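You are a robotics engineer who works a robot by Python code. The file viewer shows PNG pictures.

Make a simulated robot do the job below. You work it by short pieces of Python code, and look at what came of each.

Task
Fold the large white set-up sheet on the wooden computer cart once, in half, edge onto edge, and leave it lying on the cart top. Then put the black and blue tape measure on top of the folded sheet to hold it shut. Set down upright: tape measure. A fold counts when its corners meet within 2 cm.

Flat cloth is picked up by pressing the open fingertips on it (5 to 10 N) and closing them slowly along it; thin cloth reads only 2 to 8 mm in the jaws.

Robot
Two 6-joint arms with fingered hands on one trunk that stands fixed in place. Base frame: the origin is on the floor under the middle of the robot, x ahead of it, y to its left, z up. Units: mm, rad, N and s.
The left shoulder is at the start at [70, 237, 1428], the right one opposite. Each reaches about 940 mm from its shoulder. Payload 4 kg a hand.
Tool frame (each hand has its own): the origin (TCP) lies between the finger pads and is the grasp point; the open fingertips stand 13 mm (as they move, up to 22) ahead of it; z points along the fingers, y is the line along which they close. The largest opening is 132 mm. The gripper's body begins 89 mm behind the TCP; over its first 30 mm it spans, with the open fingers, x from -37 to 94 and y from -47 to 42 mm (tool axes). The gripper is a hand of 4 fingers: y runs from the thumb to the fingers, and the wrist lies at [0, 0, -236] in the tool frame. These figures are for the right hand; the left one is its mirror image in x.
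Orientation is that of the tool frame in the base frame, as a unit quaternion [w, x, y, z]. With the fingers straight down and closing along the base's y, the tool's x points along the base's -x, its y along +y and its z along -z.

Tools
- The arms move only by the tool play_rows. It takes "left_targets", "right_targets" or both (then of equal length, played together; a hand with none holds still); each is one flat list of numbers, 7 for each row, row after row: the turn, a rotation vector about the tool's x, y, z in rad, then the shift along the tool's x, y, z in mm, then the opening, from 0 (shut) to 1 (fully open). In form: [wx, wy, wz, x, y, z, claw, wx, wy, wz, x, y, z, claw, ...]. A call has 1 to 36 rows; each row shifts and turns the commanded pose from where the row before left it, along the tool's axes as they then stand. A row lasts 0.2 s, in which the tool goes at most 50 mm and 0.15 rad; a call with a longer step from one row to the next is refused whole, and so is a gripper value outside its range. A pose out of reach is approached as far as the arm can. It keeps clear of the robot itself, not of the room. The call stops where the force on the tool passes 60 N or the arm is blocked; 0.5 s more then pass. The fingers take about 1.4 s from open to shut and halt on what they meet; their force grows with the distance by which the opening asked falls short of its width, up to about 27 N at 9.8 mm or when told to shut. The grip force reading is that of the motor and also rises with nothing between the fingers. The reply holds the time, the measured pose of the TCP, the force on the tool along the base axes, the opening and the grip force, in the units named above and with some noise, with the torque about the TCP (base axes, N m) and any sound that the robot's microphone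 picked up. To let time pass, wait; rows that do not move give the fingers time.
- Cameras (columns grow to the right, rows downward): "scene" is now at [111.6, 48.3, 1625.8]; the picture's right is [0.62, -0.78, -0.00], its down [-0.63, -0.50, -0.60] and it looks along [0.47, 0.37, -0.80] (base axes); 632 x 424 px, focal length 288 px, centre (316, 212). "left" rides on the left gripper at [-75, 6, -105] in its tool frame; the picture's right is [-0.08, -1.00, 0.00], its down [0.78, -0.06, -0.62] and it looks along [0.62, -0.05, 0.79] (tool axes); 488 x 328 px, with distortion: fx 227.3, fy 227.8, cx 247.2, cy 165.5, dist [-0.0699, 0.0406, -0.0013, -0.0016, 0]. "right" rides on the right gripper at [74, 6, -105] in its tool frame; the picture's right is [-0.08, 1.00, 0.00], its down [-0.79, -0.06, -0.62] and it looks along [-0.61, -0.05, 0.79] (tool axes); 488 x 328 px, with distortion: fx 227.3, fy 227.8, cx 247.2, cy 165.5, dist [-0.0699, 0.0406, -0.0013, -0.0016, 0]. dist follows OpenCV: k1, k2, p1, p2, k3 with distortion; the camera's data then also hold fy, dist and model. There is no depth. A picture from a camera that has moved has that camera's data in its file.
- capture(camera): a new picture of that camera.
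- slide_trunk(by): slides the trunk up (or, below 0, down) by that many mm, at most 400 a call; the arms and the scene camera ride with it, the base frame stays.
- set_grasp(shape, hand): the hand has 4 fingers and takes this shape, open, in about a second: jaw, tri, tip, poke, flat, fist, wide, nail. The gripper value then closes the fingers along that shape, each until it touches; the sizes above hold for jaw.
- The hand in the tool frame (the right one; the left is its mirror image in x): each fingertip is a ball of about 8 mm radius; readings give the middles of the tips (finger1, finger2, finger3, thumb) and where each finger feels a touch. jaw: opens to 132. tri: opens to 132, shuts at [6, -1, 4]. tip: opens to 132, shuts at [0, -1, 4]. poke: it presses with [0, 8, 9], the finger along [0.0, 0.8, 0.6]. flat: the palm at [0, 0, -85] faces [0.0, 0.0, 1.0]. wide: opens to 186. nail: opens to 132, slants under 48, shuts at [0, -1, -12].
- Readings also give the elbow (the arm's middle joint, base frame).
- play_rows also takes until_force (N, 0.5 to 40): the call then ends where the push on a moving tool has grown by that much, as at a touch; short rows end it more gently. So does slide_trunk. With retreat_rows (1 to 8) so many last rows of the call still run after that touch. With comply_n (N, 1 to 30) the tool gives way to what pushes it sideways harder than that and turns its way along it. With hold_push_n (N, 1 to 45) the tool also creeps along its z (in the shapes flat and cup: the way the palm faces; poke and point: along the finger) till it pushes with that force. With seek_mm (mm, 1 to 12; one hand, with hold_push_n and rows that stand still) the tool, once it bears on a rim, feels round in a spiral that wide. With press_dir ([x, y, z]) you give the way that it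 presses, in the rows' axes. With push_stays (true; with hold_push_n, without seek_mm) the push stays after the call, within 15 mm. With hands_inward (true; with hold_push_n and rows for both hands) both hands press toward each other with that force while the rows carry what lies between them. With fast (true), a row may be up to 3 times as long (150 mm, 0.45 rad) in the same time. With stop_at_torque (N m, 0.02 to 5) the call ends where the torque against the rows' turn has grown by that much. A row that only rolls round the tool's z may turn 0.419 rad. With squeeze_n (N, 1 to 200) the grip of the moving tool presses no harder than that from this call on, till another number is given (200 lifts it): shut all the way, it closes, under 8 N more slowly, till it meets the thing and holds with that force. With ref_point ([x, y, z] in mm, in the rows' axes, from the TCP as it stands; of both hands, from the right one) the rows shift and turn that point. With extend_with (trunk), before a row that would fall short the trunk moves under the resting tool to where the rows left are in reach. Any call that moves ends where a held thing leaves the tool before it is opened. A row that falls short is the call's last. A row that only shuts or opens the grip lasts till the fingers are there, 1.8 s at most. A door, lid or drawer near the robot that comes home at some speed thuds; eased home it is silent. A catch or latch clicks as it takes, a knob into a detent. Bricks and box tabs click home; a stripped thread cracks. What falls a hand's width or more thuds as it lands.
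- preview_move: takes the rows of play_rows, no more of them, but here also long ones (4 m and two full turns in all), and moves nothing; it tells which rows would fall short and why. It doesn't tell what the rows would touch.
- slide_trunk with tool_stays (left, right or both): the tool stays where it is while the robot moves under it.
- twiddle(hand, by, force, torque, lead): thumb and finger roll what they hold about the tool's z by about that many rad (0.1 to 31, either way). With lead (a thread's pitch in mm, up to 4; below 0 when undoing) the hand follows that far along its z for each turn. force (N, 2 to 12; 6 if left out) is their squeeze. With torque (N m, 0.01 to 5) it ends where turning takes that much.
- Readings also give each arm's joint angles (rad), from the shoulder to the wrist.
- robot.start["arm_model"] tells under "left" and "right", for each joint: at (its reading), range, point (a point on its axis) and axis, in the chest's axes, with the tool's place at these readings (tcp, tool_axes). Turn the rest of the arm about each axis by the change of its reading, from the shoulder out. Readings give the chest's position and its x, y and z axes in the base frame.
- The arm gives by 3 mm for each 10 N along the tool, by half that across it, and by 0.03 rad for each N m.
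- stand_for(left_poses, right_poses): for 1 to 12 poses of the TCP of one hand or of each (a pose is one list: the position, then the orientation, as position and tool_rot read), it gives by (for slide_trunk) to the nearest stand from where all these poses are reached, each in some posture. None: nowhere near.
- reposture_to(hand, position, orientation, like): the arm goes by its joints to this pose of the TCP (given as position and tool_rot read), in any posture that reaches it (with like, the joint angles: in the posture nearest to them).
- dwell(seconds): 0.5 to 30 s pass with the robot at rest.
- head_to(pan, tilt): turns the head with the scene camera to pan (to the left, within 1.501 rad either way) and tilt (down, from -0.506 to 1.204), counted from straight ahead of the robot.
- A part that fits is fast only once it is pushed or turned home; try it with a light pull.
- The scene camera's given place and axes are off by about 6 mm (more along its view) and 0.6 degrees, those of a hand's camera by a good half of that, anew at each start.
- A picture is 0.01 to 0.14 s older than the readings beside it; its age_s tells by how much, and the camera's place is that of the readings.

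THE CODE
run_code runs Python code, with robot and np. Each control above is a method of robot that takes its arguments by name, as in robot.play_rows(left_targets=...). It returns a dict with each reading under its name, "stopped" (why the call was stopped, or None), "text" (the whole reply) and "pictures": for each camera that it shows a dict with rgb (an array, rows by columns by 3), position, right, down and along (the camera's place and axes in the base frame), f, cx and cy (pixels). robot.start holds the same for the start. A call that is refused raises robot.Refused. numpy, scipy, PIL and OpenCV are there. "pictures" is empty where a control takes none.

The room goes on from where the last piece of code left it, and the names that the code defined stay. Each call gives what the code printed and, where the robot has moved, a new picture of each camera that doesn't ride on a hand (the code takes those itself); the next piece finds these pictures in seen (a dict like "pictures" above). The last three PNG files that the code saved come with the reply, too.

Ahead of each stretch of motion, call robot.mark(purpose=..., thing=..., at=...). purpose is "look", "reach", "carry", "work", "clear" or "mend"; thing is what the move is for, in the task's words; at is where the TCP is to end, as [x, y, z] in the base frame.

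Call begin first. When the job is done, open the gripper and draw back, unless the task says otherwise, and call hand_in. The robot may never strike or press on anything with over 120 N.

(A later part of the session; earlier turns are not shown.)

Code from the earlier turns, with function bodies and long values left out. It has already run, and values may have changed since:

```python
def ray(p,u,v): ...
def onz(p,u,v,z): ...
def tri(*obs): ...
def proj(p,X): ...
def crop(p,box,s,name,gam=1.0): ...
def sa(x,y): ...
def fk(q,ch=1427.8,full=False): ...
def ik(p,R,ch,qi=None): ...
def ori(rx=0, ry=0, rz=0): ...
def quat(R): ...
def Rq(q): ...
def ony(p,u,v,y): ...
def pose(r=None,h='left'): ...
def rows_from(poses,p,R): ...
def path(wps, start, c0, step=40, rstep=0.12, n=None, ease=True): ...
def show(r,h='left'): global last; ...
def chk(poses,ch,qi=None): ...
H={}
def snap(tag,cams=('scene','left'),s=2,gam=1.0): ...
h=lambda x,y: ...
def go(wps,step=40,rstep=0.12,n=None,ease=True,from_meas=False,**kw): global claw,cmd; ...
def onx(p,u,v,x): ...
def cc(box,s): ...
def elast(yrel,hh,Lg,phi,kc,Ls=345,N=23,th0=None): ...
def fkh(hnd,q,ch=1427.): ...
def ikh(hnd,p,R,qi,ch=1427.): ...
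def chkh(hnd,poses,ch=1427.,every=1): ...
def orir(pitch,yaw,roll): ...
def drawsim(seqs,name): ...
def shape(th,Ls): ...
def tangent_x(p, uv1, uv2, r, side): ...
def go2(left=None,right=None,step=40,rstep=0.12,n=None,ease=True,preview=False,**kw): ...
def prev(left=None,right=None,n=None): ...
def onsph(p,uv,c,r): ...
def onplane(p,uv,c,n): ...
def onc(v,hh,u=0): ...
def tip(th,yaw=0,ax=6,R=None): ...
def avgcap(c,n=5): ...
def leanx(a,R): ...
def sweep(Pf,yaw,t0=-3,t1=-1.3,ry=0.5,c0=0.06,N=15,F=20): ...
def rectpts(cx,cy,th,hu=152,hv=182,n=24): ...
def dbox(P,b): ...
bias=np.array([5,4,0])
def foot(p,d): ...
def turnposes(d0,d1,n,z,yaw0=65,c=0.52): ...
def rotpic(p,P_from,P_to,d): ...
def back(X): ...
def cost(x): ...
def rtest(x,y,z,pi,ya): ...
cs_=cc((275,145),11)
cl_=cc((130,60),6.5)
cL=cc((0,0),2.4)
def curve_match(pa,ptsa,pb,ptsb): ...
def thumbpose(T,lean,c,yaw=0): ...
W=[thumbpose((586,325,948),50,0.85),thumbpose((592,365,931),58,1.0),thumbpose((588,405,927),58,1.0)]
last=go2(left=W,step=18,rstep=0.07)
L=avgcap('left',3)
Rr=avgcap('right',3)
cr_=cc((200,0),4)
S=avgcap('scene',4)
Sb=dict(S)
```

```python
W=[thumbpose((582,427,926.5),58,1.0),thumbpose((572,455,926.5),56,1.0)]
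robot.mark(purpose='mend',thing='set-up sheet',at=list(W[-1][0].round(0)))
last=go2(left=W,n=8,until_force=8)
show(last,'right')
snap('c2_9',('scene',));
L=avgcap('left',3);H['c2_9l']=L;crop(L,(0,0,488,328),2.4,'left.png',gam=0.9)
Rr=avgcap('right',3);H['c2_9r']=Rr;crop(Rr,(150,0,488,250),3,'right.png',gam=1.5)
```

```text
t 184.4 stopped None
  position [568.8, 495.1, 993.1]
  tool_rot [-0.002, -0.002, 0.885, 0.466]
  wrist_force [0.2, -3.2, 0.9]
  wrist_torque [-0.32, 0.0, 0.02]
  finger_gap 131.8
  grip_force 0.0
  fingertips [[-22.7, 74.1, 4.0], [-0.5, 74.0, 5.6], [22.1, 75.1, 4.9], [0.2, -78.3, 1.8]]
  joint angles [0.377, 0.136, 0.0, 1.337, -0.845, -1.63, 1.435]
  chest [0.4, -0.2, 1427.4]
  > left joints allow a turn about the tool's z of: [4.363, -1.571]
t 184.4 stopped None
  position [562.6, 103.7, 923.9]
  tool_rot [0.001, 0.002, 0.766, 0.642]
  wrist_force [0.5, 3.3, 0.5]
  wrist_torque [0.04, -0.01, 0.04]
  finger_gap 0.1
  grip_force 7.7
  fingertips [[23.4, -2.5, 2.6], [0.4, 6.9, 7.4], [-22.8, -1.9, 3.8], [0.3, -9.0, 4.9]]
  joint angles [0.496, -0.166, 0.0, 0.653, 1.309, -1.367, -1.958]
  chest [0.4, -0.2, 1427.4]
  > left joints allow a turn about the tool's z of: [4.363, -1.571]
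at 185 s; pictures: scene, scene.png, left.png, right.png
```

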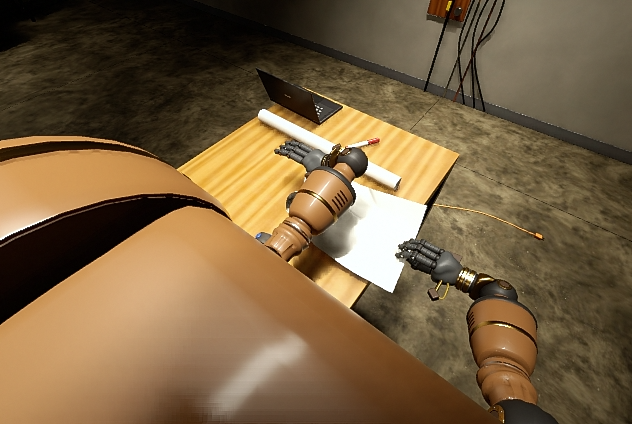

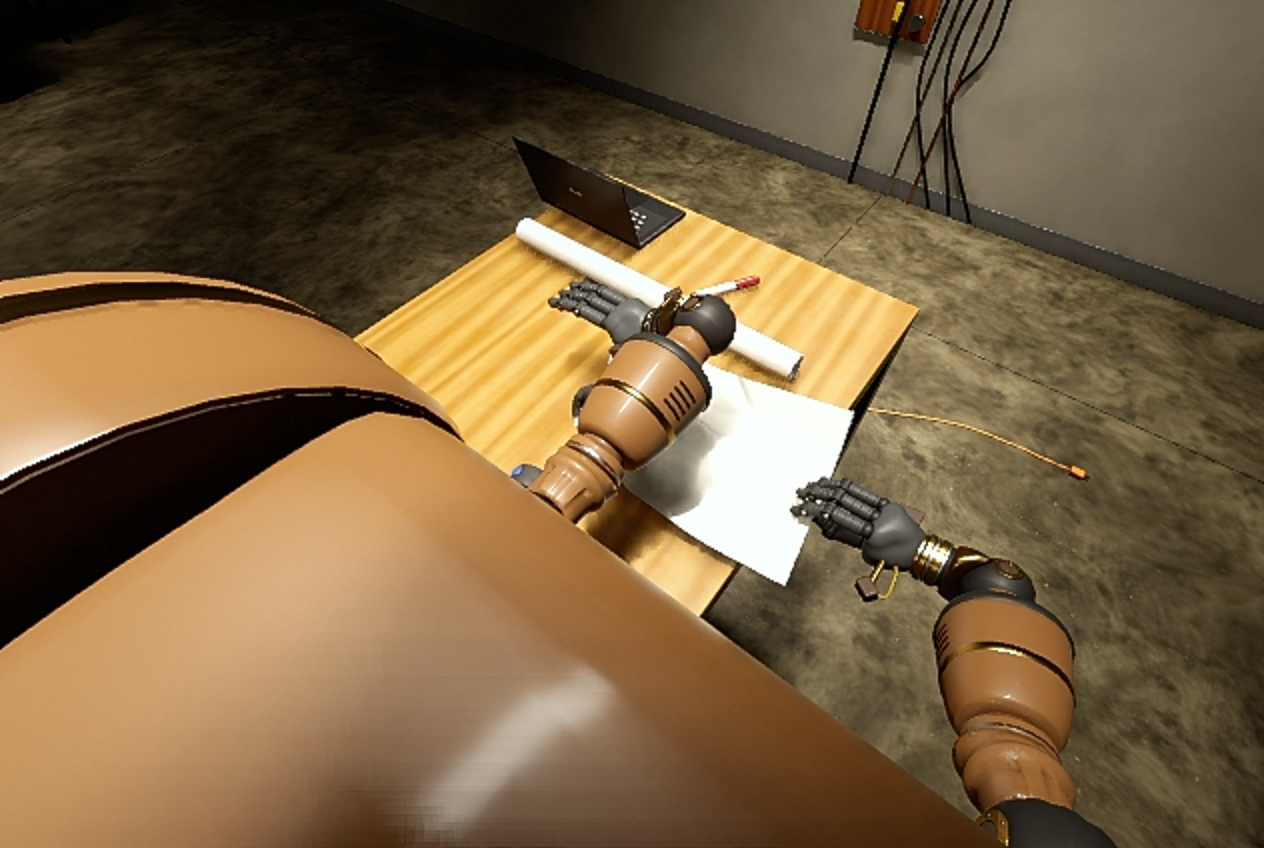

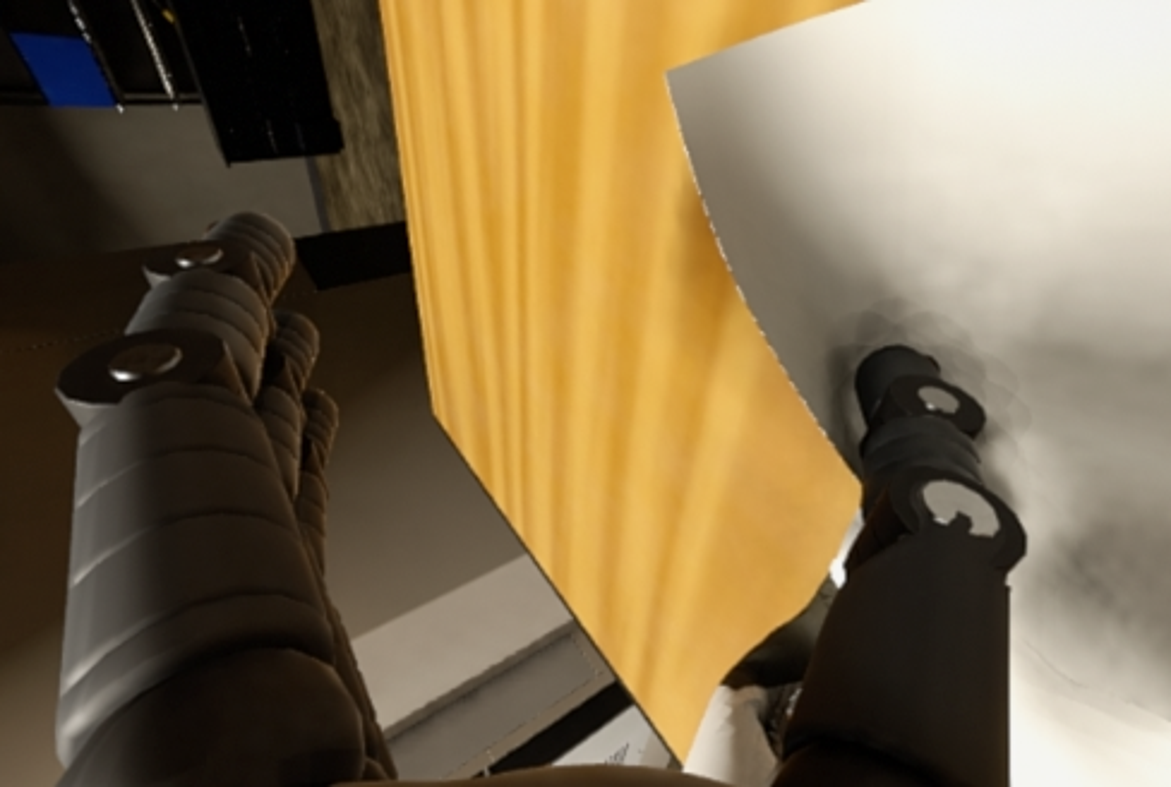

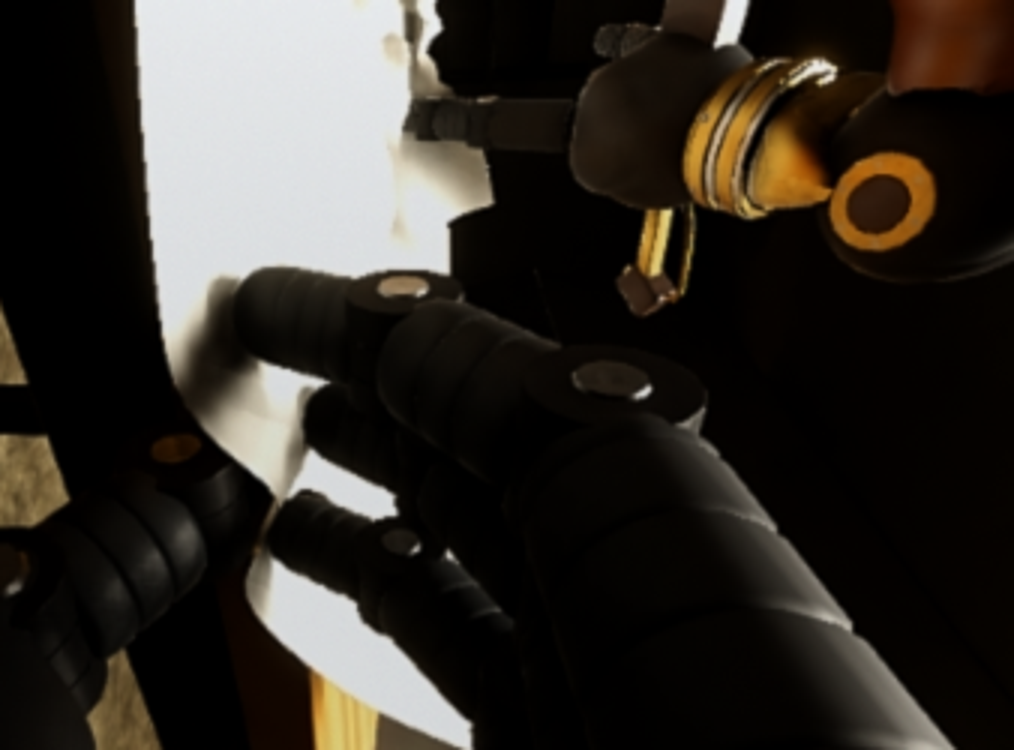

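```python
W=[thumbpose((571,440,934),56,1.0),thumbpose((566,395,942),56,1.0),thumbpose((548,368,938),56,1.0)]
print(prev(left=W))
robot.mark(purpose='mend',thing='set-up sheet',at=list(W[-1][0].round(0)))
last=go2(left=W,step=22)
snap('c2_10',('scene',));
L=avgcap('left',3);H['c2_10l']=L;crop(L,(0,0,488,328),2.4,'left.png',gam=1.0)
Rr=avgcap('right',3);H['c2_10r']=Rr;crop(Rr,(230,0,400,130),6,'right.png',gam=1.8)
```

```text
2 rows: every row is in reach
t 187.1 stopped None
  position [546.1, 407.8, 1002.5]
  tool_rot [-0.001, -0.003, 0.883, 0.47]
  wrist_force [0.2, 0.7, 0.5]
  wrist_torque [0.04, 0.0, 0.05]
  finger_gap 131.6
  grip_force 0.1
  fingertips [[-22.7, 74.1, 4.0], [-0.5, 74.0, 5.6], [22.1, 75.1, 4.9], [0.4, -74.7, 4.3]]
  joint angles [0.302, -0.056, 0.0, 1.478, -1.045, -1.696, 1.401]
  chest [0.7, -0.2, 1427.4]
  > left joints allow a turn about the tool's z of: [4.363, -1.571]
at 188 s; pictures: scene, scene.png, left.png, right.png
```

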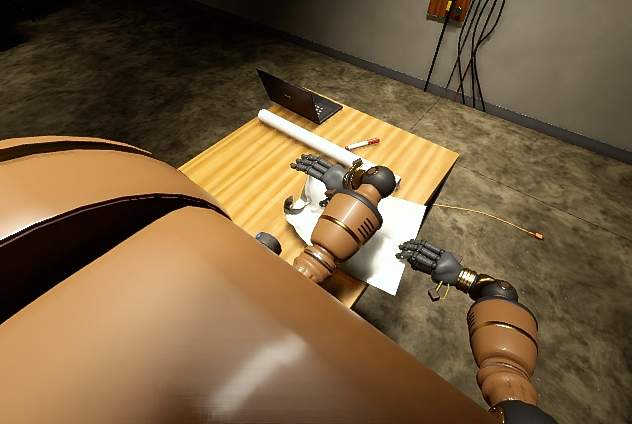

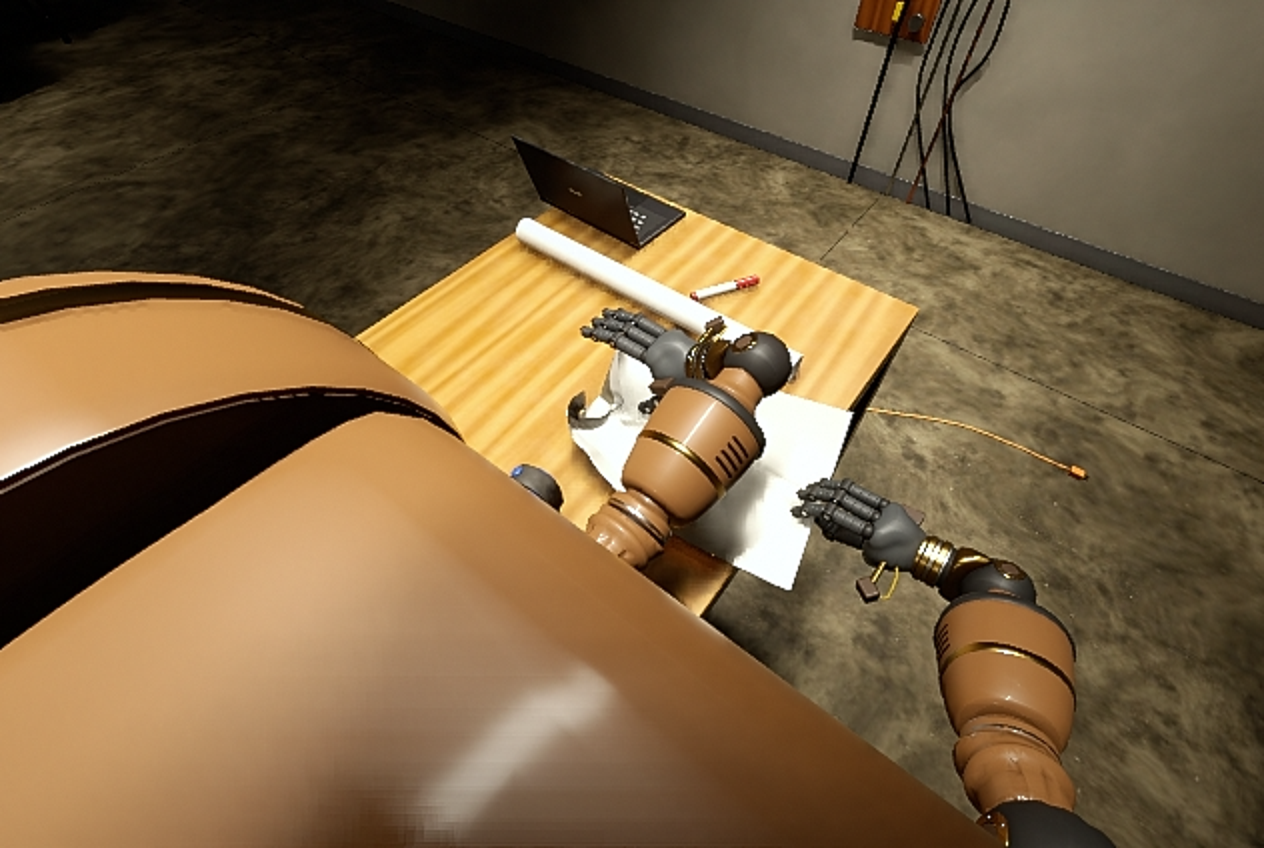

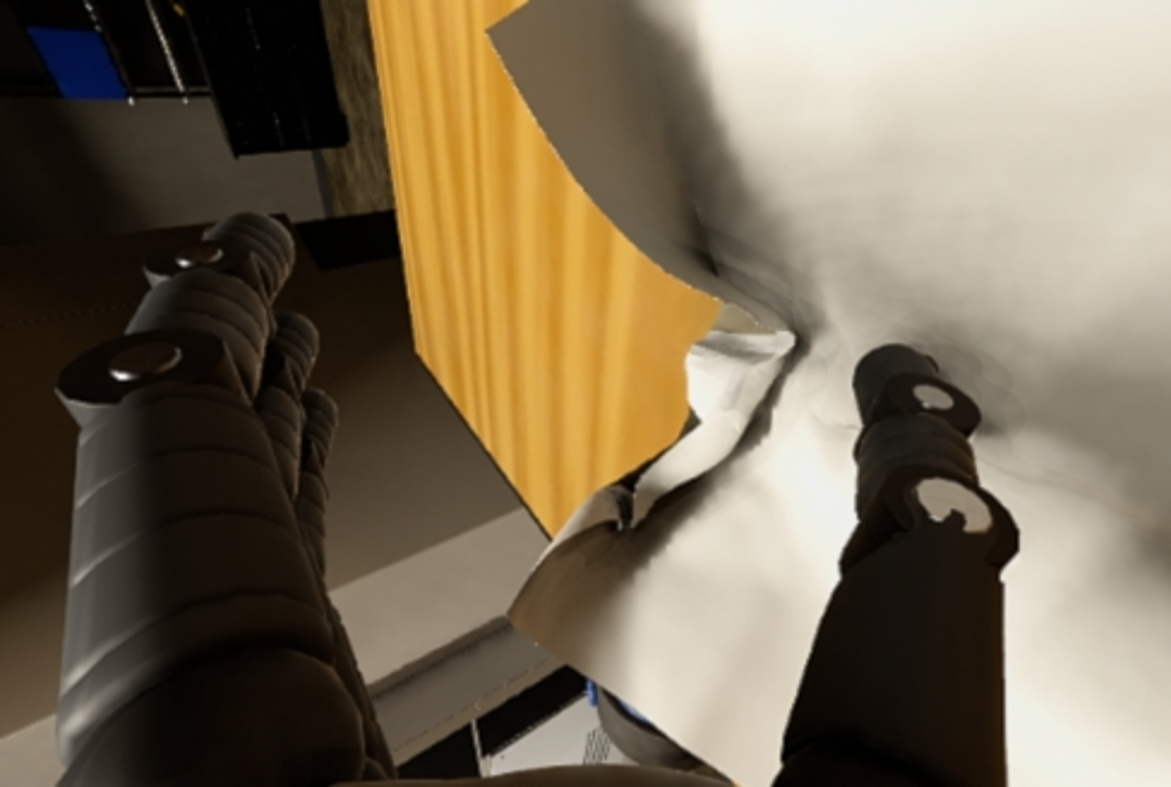

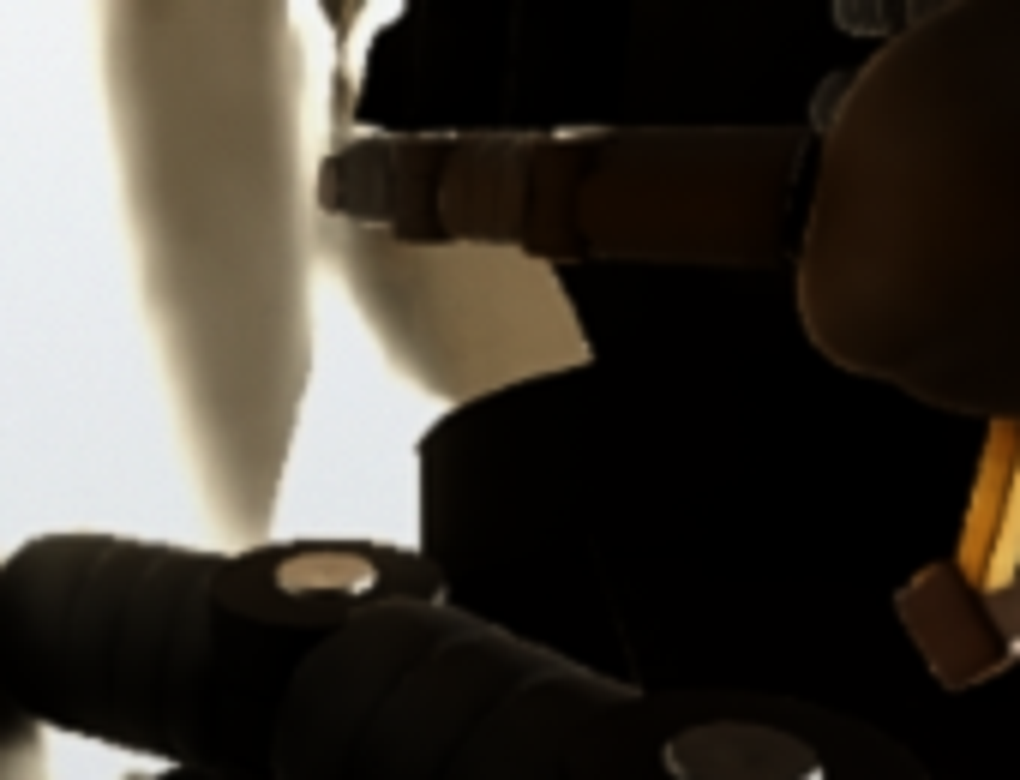

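```python
S=avgcap('scene',4);H['c2_10s']=S;Sb=dict(S);Sb['position']=np.array(S['position'])-bias
crop(L,(220,90,400,260),5.5,'a.png',gam=1.2)
crop(S,(275,160,345,230),12,'b.png',gam=2.5)
for pt in [(795,340),(720,300),(690,350),(745,425),(700,470),(635,525),(510,612)]: print(pt,[onz(L,*cL(*pt),z).round(0) for z in (925,940,955,970)])
cr_=cc((230,0),6)
print(tri((L,*cL(795,340)),(Rr,*cr_(345,120))))
print([ (onz(Sb,*h(*p),z)).round(0) for p in [(793,590),(853,412)] for z in (920,940,960)])
```

```text
(795, 340) [array([534., 408., 925.]), array([543., 400., 940.]), array([553., 391., 955.]), array([562., 382., 970.])]
(720, 300) [array([532., 442., 925.]), array([541., 430., 940.]), array([551., 418., 955.]), array([560., 405., 970.])]
(690, 350) [array([505., 451., 925.]), array([517., 438., 940.]), array([530., 424., 955.]), array([542., 411., 970.])]
(745, 425) [array([492., 416., 925.]), array([506., 407., 940.]), array([520., 397., 955.]), array([533., 388., 970.])]
(700, 470) [array([455., 430., 925.]), array([473., 419., 940.]), array([491., 408., 955.]), array([509., 397., 970.])]
(635, 525) [array([384., 462., 925.]), array([409., 448., 940.]), array([434., 433., 955.]), array([460., 419., 970.])]
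(510, 612) [array([ 50., 626., 925.]), array([111., 594., 940.]), array([172., 562., 955.]), array([233., 530., 970.])]
(array([533.63, 405.82, 933.05]), [np.float64(4.710014128239411), np.float64(4.710014128239121)])
[array([445.,  54., 920.]), array([435.,  54., 940.]), array([426.,  54., 960.]), array([757., 121., 920.]), array([739., 119., 940.]), array([721., 116., 960.])]
at 188 s; pictures: a.png, b.png
```

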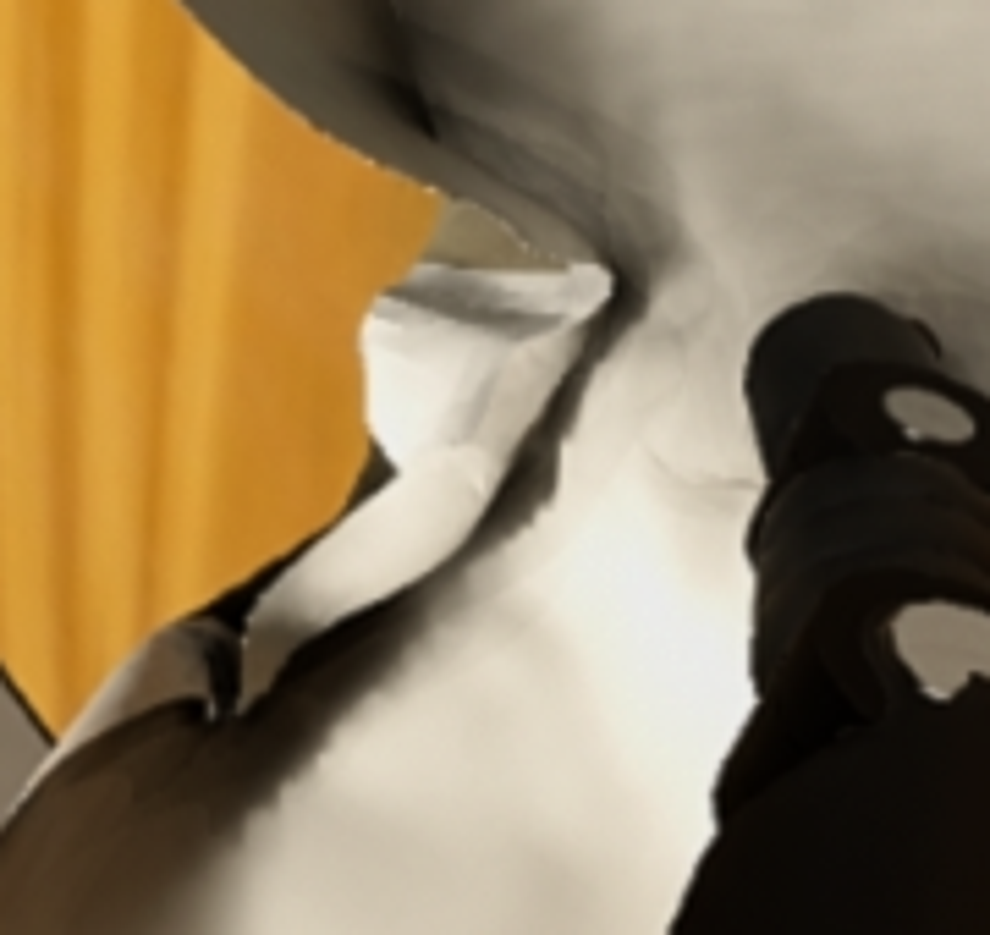

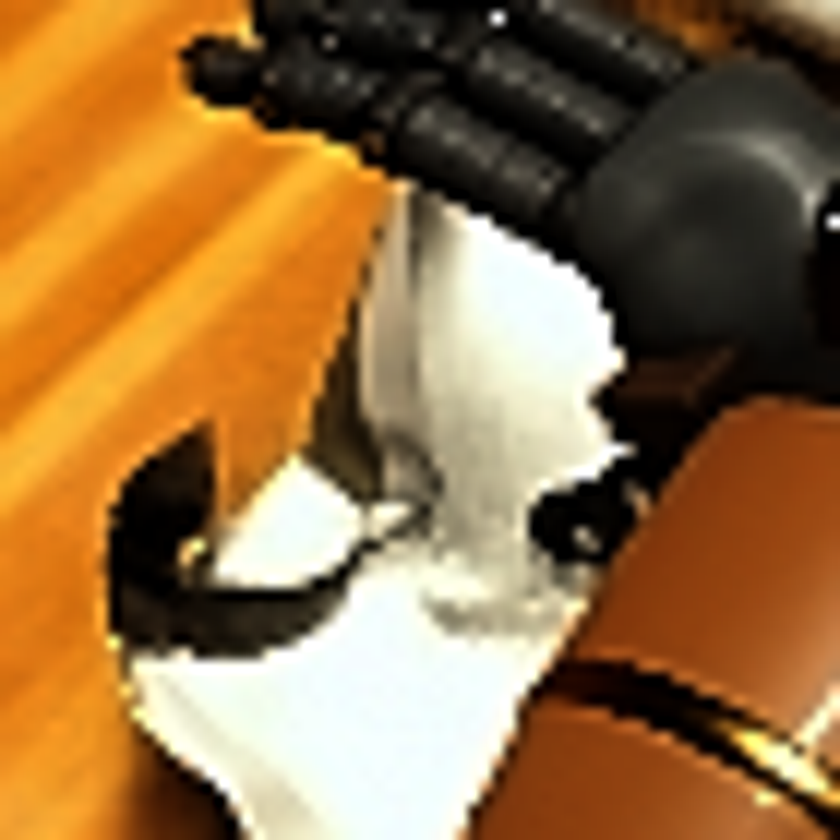

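```python
W=[thumbpose((544,366,950),57,1.0),thumbpose((524,360,950),58,1.0),thumbpose((517,368,930),58,1.0),thumbpose((514,385,925.5),58,1.0)]
print(prev(left=W))
robot.mark(purpose='mend',thing='set-up sheet',at=[540,510,990])
last=go2(left=W,step=14)
L=avgcap('left',3);H['c2_11l']=L;crop(L,(0,0,488,328),2.4,'left.png',gam=1.0)
Rr=avgcap('right',3);H['c2_11r']=Rr;crop(Rr,(230,0,400,130),6,'right.png',gam=1.8)
S=avgcap('scene',4);crop(S,(275,160,345,230),12,'b.png',gam=2.5)
```

```text
2 rows: every row is in reach
t 189.8 stopped None
  position [512.5, 422.4, 993.1]
  tool_rot [0.002, -0.002, 0.876, 0.482]
  wrist_force [1.3, -3.1, 2.9]
  wrist_torque [-0.34, -0.03, 0.05]
  finger_gap 132.0
  grip_force 0.0
  fingertips [[-22.7, 74.1, 4.0], [-0.5, 74.0, 5.6], [22.1, 75.1, 4.9], [0.2, -77.3, 2.7]]
  joint angles [0.197, -0.035, 0.0, 1.576, -1.049, -1.677, 1.403]
  chest [0.7, -0.2, 1427.4]
  > left joints allow a turn about the tool's z of: [4.363, -1.571]
at 191 s; pictures: scene, left.png, right.png, b.png
```

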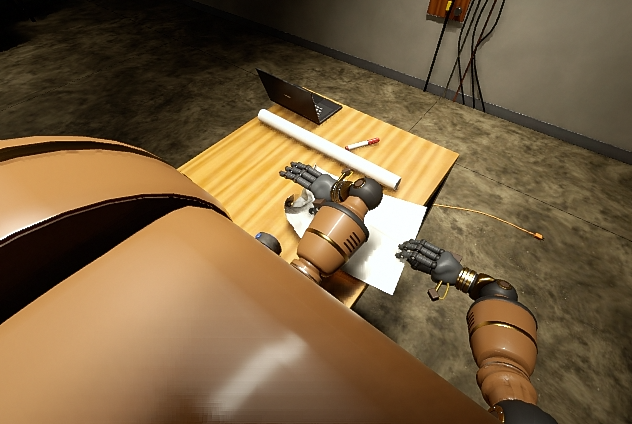

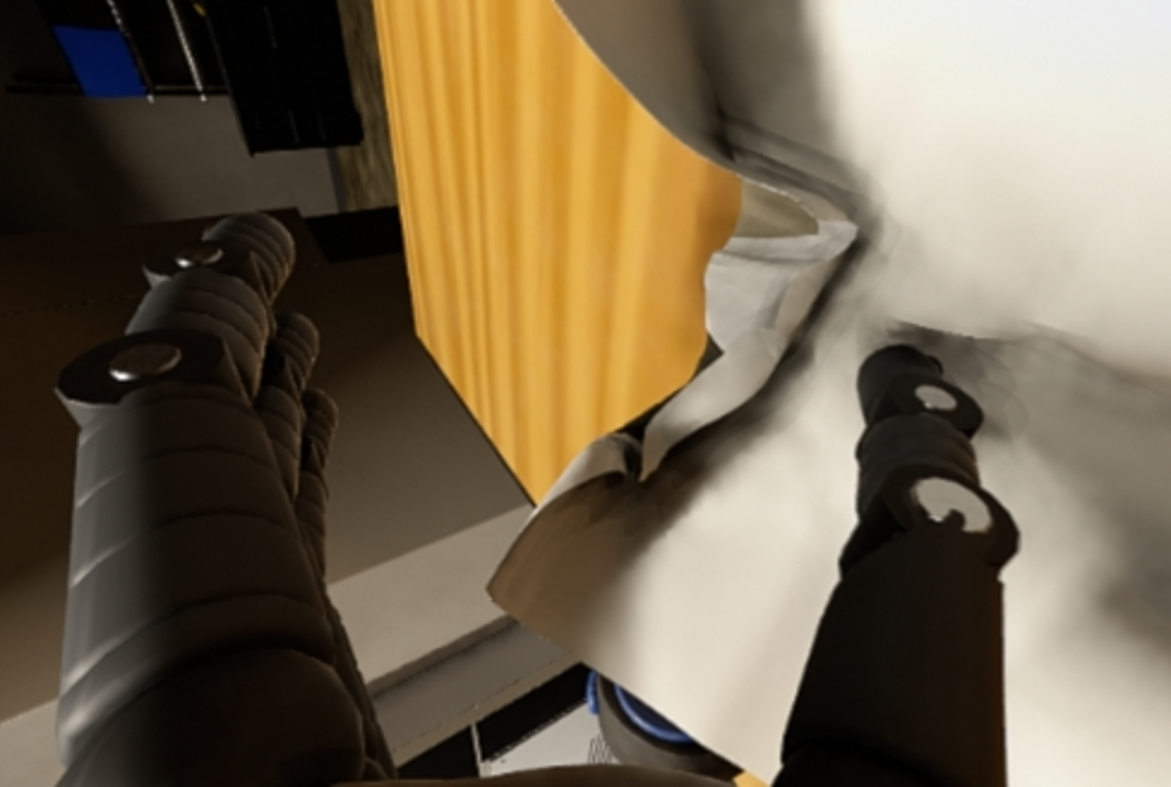

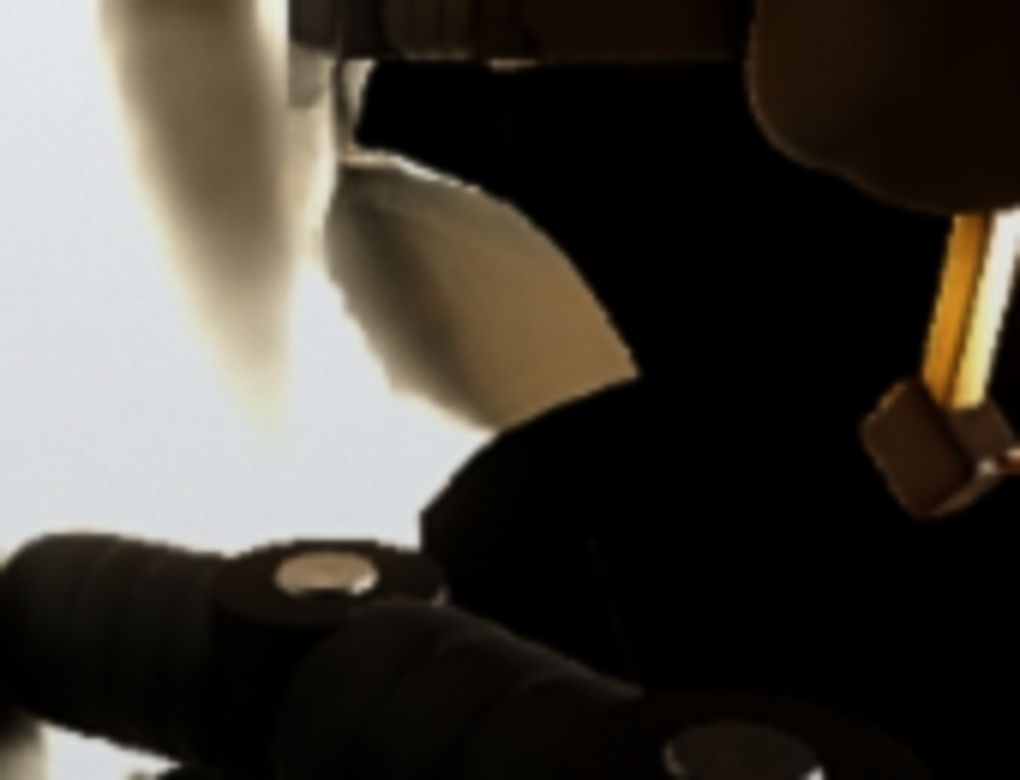

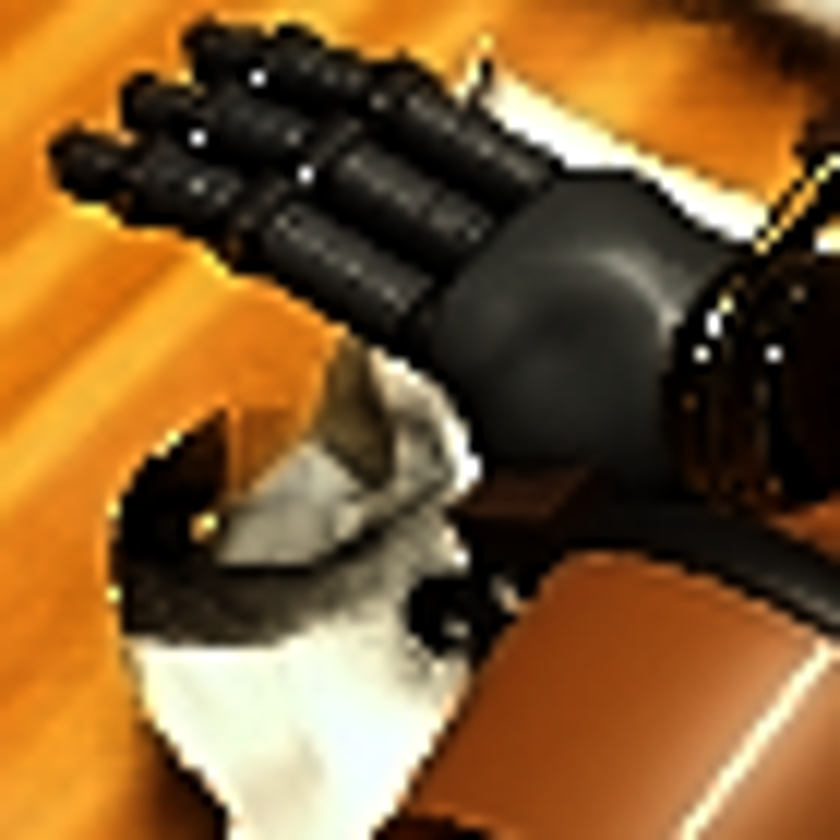

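```python
W=[thumbpose((511,412,926.5),58,1.0),thumbpose((516,440,926.5),57,1.0),thumbpose((528,464,926.5),55,1.0)]
print(prev(left=W))
last=go2(left=W,n=12,until_force=10)
show(last,'right')
L=avgcap('left',3);H['c2_12l']=L;crop(L,(0,0,488,328),2.4,'left.png',gam=1.0)
Rr=avgcap('right',3);H['c2_12r']=Rr;crop(Rr,(150,0,488,250),3,'right.png',gam=1.8)
S=avgcap('scene',4);crop(S,(255,140,445,310),5,'b.png',gam=2.0)
```

```text
2 rows: every row is in reach
t 192.5 stopped stopped in row 5 (left hand): the force on the tool changed by as much as was asked; the commanded pose now lies on the row's line, as far along as the tool got
  position [511.2, 442.4, 994.2]
  tool_rot [0.004, -0.004, 0.887, 0.462]
  wrist_force [1.5, -7.0, 0.2]
  wrist_torque [-0.36, -0.11, 0.07]
  finger_gap 131.1
  grip_force 0.1
  fingertips [[-22.7, 74.1, 4.0], [-0.5, 74.0, 5.6], [22.1, 75.1, 4.9], [-0.3, -72.1, 4.6]]
  joint angles [0.197, 0.031, 0.0, 1.607, -0.942, -1.702, 1.389]
  chest [0.9, -0.7, 1427.3]
  > left joints allow a turn about the tool's z of: [4.363, -1.571]
  > stopped in row 5 (left hand): the force on the tool changed by as much as was asked; the commanded pose now lies on the row's line, as far along as the tool got
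t 192.5 stopped stopped in row 5 (left hand): the force on the tool changed by as much as was asked; the commanded pose now lies on the row's line, as far along as the tool got
  position [562.5, 108.2, 925.6]
  tool_rot [0.0, 0.001, 0.764, 0.645]
  wrist_force [-1.2, 6.5, -0.5]
  wrist_torque [-0.03, 0.01, -0.01]
  finger_gap 0.1
  grip_force 7.2
  fingertips [[23.2, -1.8, 3.6], [-0.3, 10.3, 8.6], [-22.8, -1.9, 3.8], [-0.6, -4.9, 2.7]]
  joint angles [0.497, -0.175, 0.0, 0.648, 1.307, -1.365, -1.962]
  chest [0.9, -0.7, 1427.3]
  > left joints allow a turn about the tool's z of: [4.363, -1.571]
  > stopped in row 5 (left hand): the force on the tool changed by as much as was asked; the commanded pose now lies on the row's line, as far along as the tool got
at 194 s; pictures: scene, left.png, right.png, b.png
```

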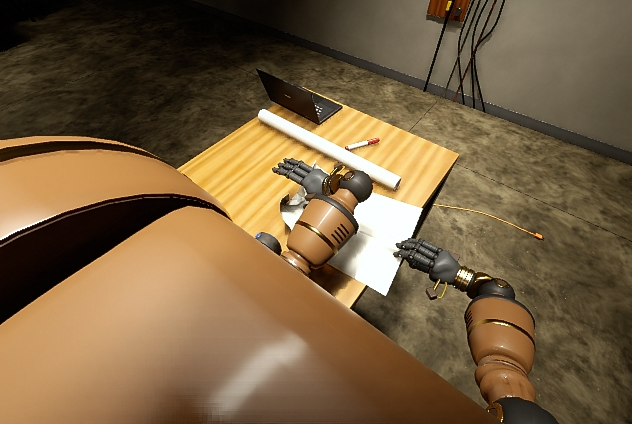

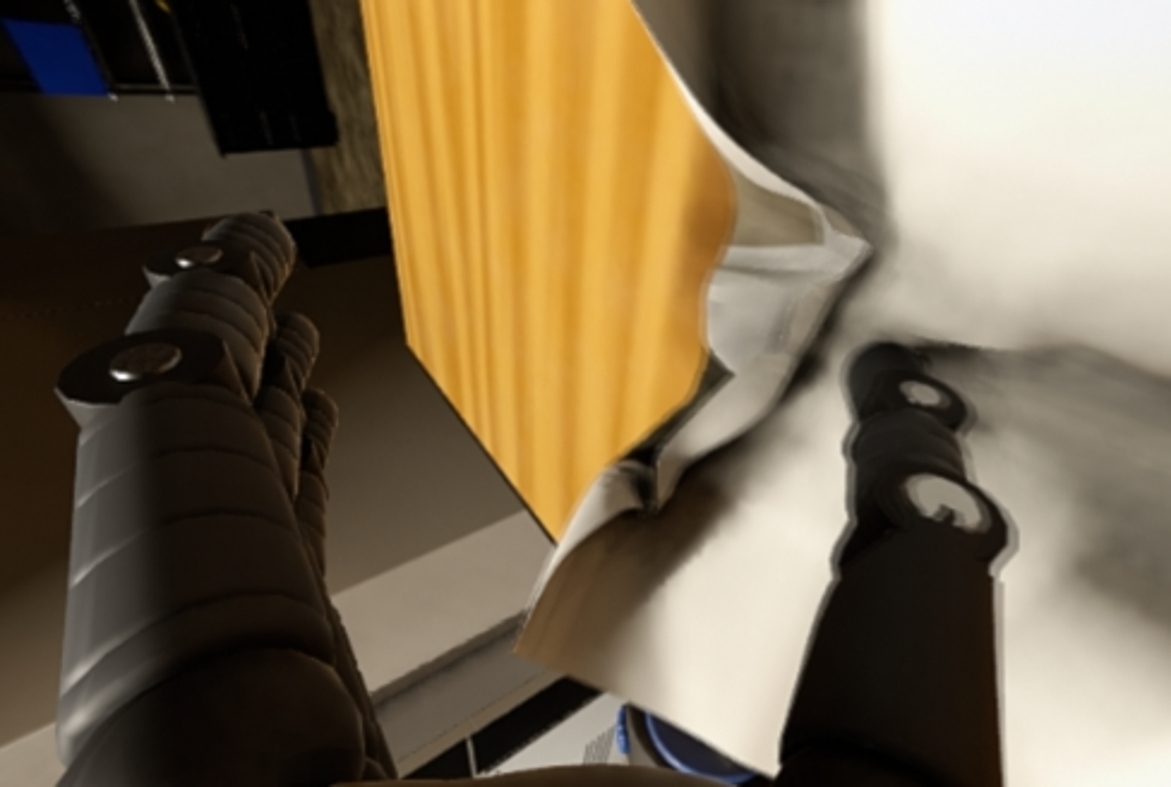

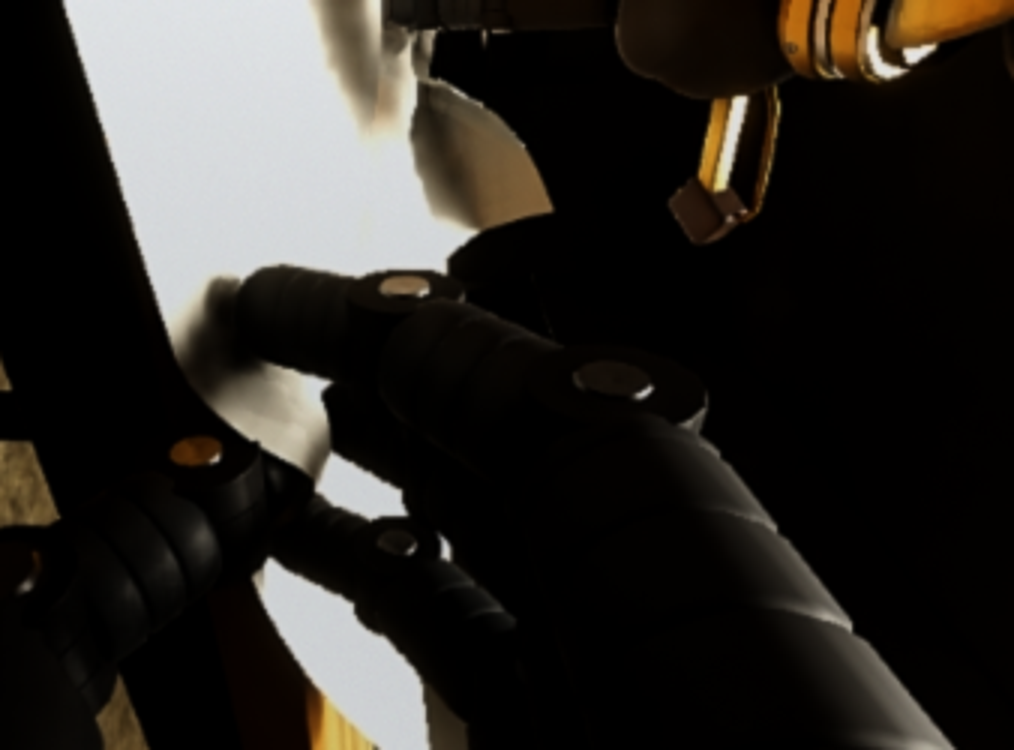

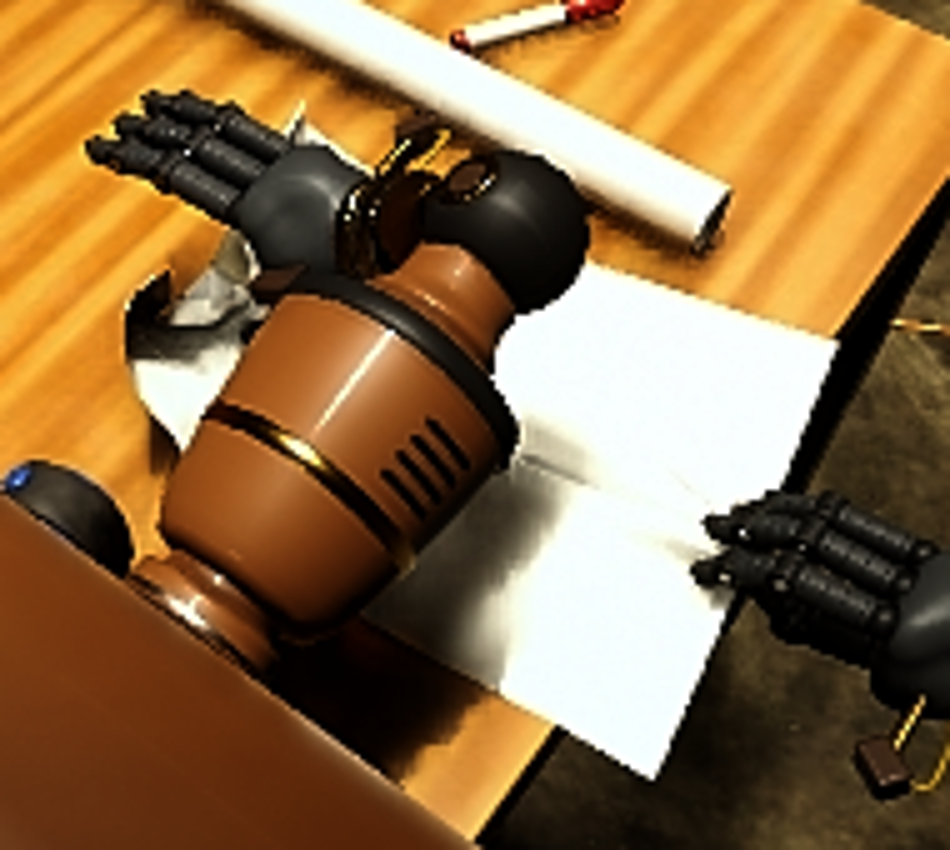

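```python
def thumbnow(r=None):
    r=r or last;p,R=pose(r,'left');return p+R@np.array(r['left_fingertips'][3])
print(thumbnow())
W=[thumbpose((512,397,930),57,1.0),thumbpose((512,395,938),58,1.0)]
last=go2(left=W,n=4)
print(thumbnow());show(last,'right')
L=avgcap('left',3);H['c2_13l']=L;crop(L,(0,0,488,328),2.4,'left.png',gam=1.0)
Rr=avgcap('right',3);H['c2_13r']=Rr;crop(Rr,(150,0,488,250),3,'right.png',gam=1.0)
S=avgcap('scene',4);H['c2_13s']=S;crop(S,(255,140,445,310),5,'b.png',gam=2.0)
```

```text
[512.29 404.84 932.49]
t 196.3 stopped None
  position [511.5, 434.4, 1004.0]
  tool_rot [0.0, 0.001, 0.87, 0.493]
  wrist_force [0.2, -0.2, -0.3]
  wrist_torque [0.02, 0.0, 0.03]
  finger_gap 132.0
  grip_force 0.0
  fingertips [[-22.7, 74.1, 4.0], [-0.5, 74.0, 5.6], [22.1, 75.1, 4.9], [0.4, -75.3, 4.0]]
  joint angles [0.197, -0.012, 0.0, 1.593, -1.054, -1.682, 1.379]
  chest [0.4, -0.1, 1427.4]
  > left joints allow a turn about the tool's z of: [4.363, -1.571]
[510.97 399.14 937.35]
t 196.3 stopped None
  position [562.3, 105.3, 925.2]
  tool_rot [0.0, 0.001, 0.765, 0.644]
  wrist_force [-0.7, 0.2, -0.6]
  wrist_torque [-0.01, 0.01, -0.01]
  finger_gap 0.1
  grip_force 7.0
  fingertips [[23.2, -1.8, 3.6], [0.3, 9.2, 10.0], [-22.8, -1.9, 3.8], [-0.6, -4.9, 2.7]]
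  joint angles [0.497, -0.169, 0.0, 0.648, 1.311, -1.365, -1.96]
  chest [0.4, -0.1, 1427.4]
  > left joints allow a turn about the tool's z of: [4.363, -1.571]
at 196 s; pictures: scene, left.png, right.png, b.png
```

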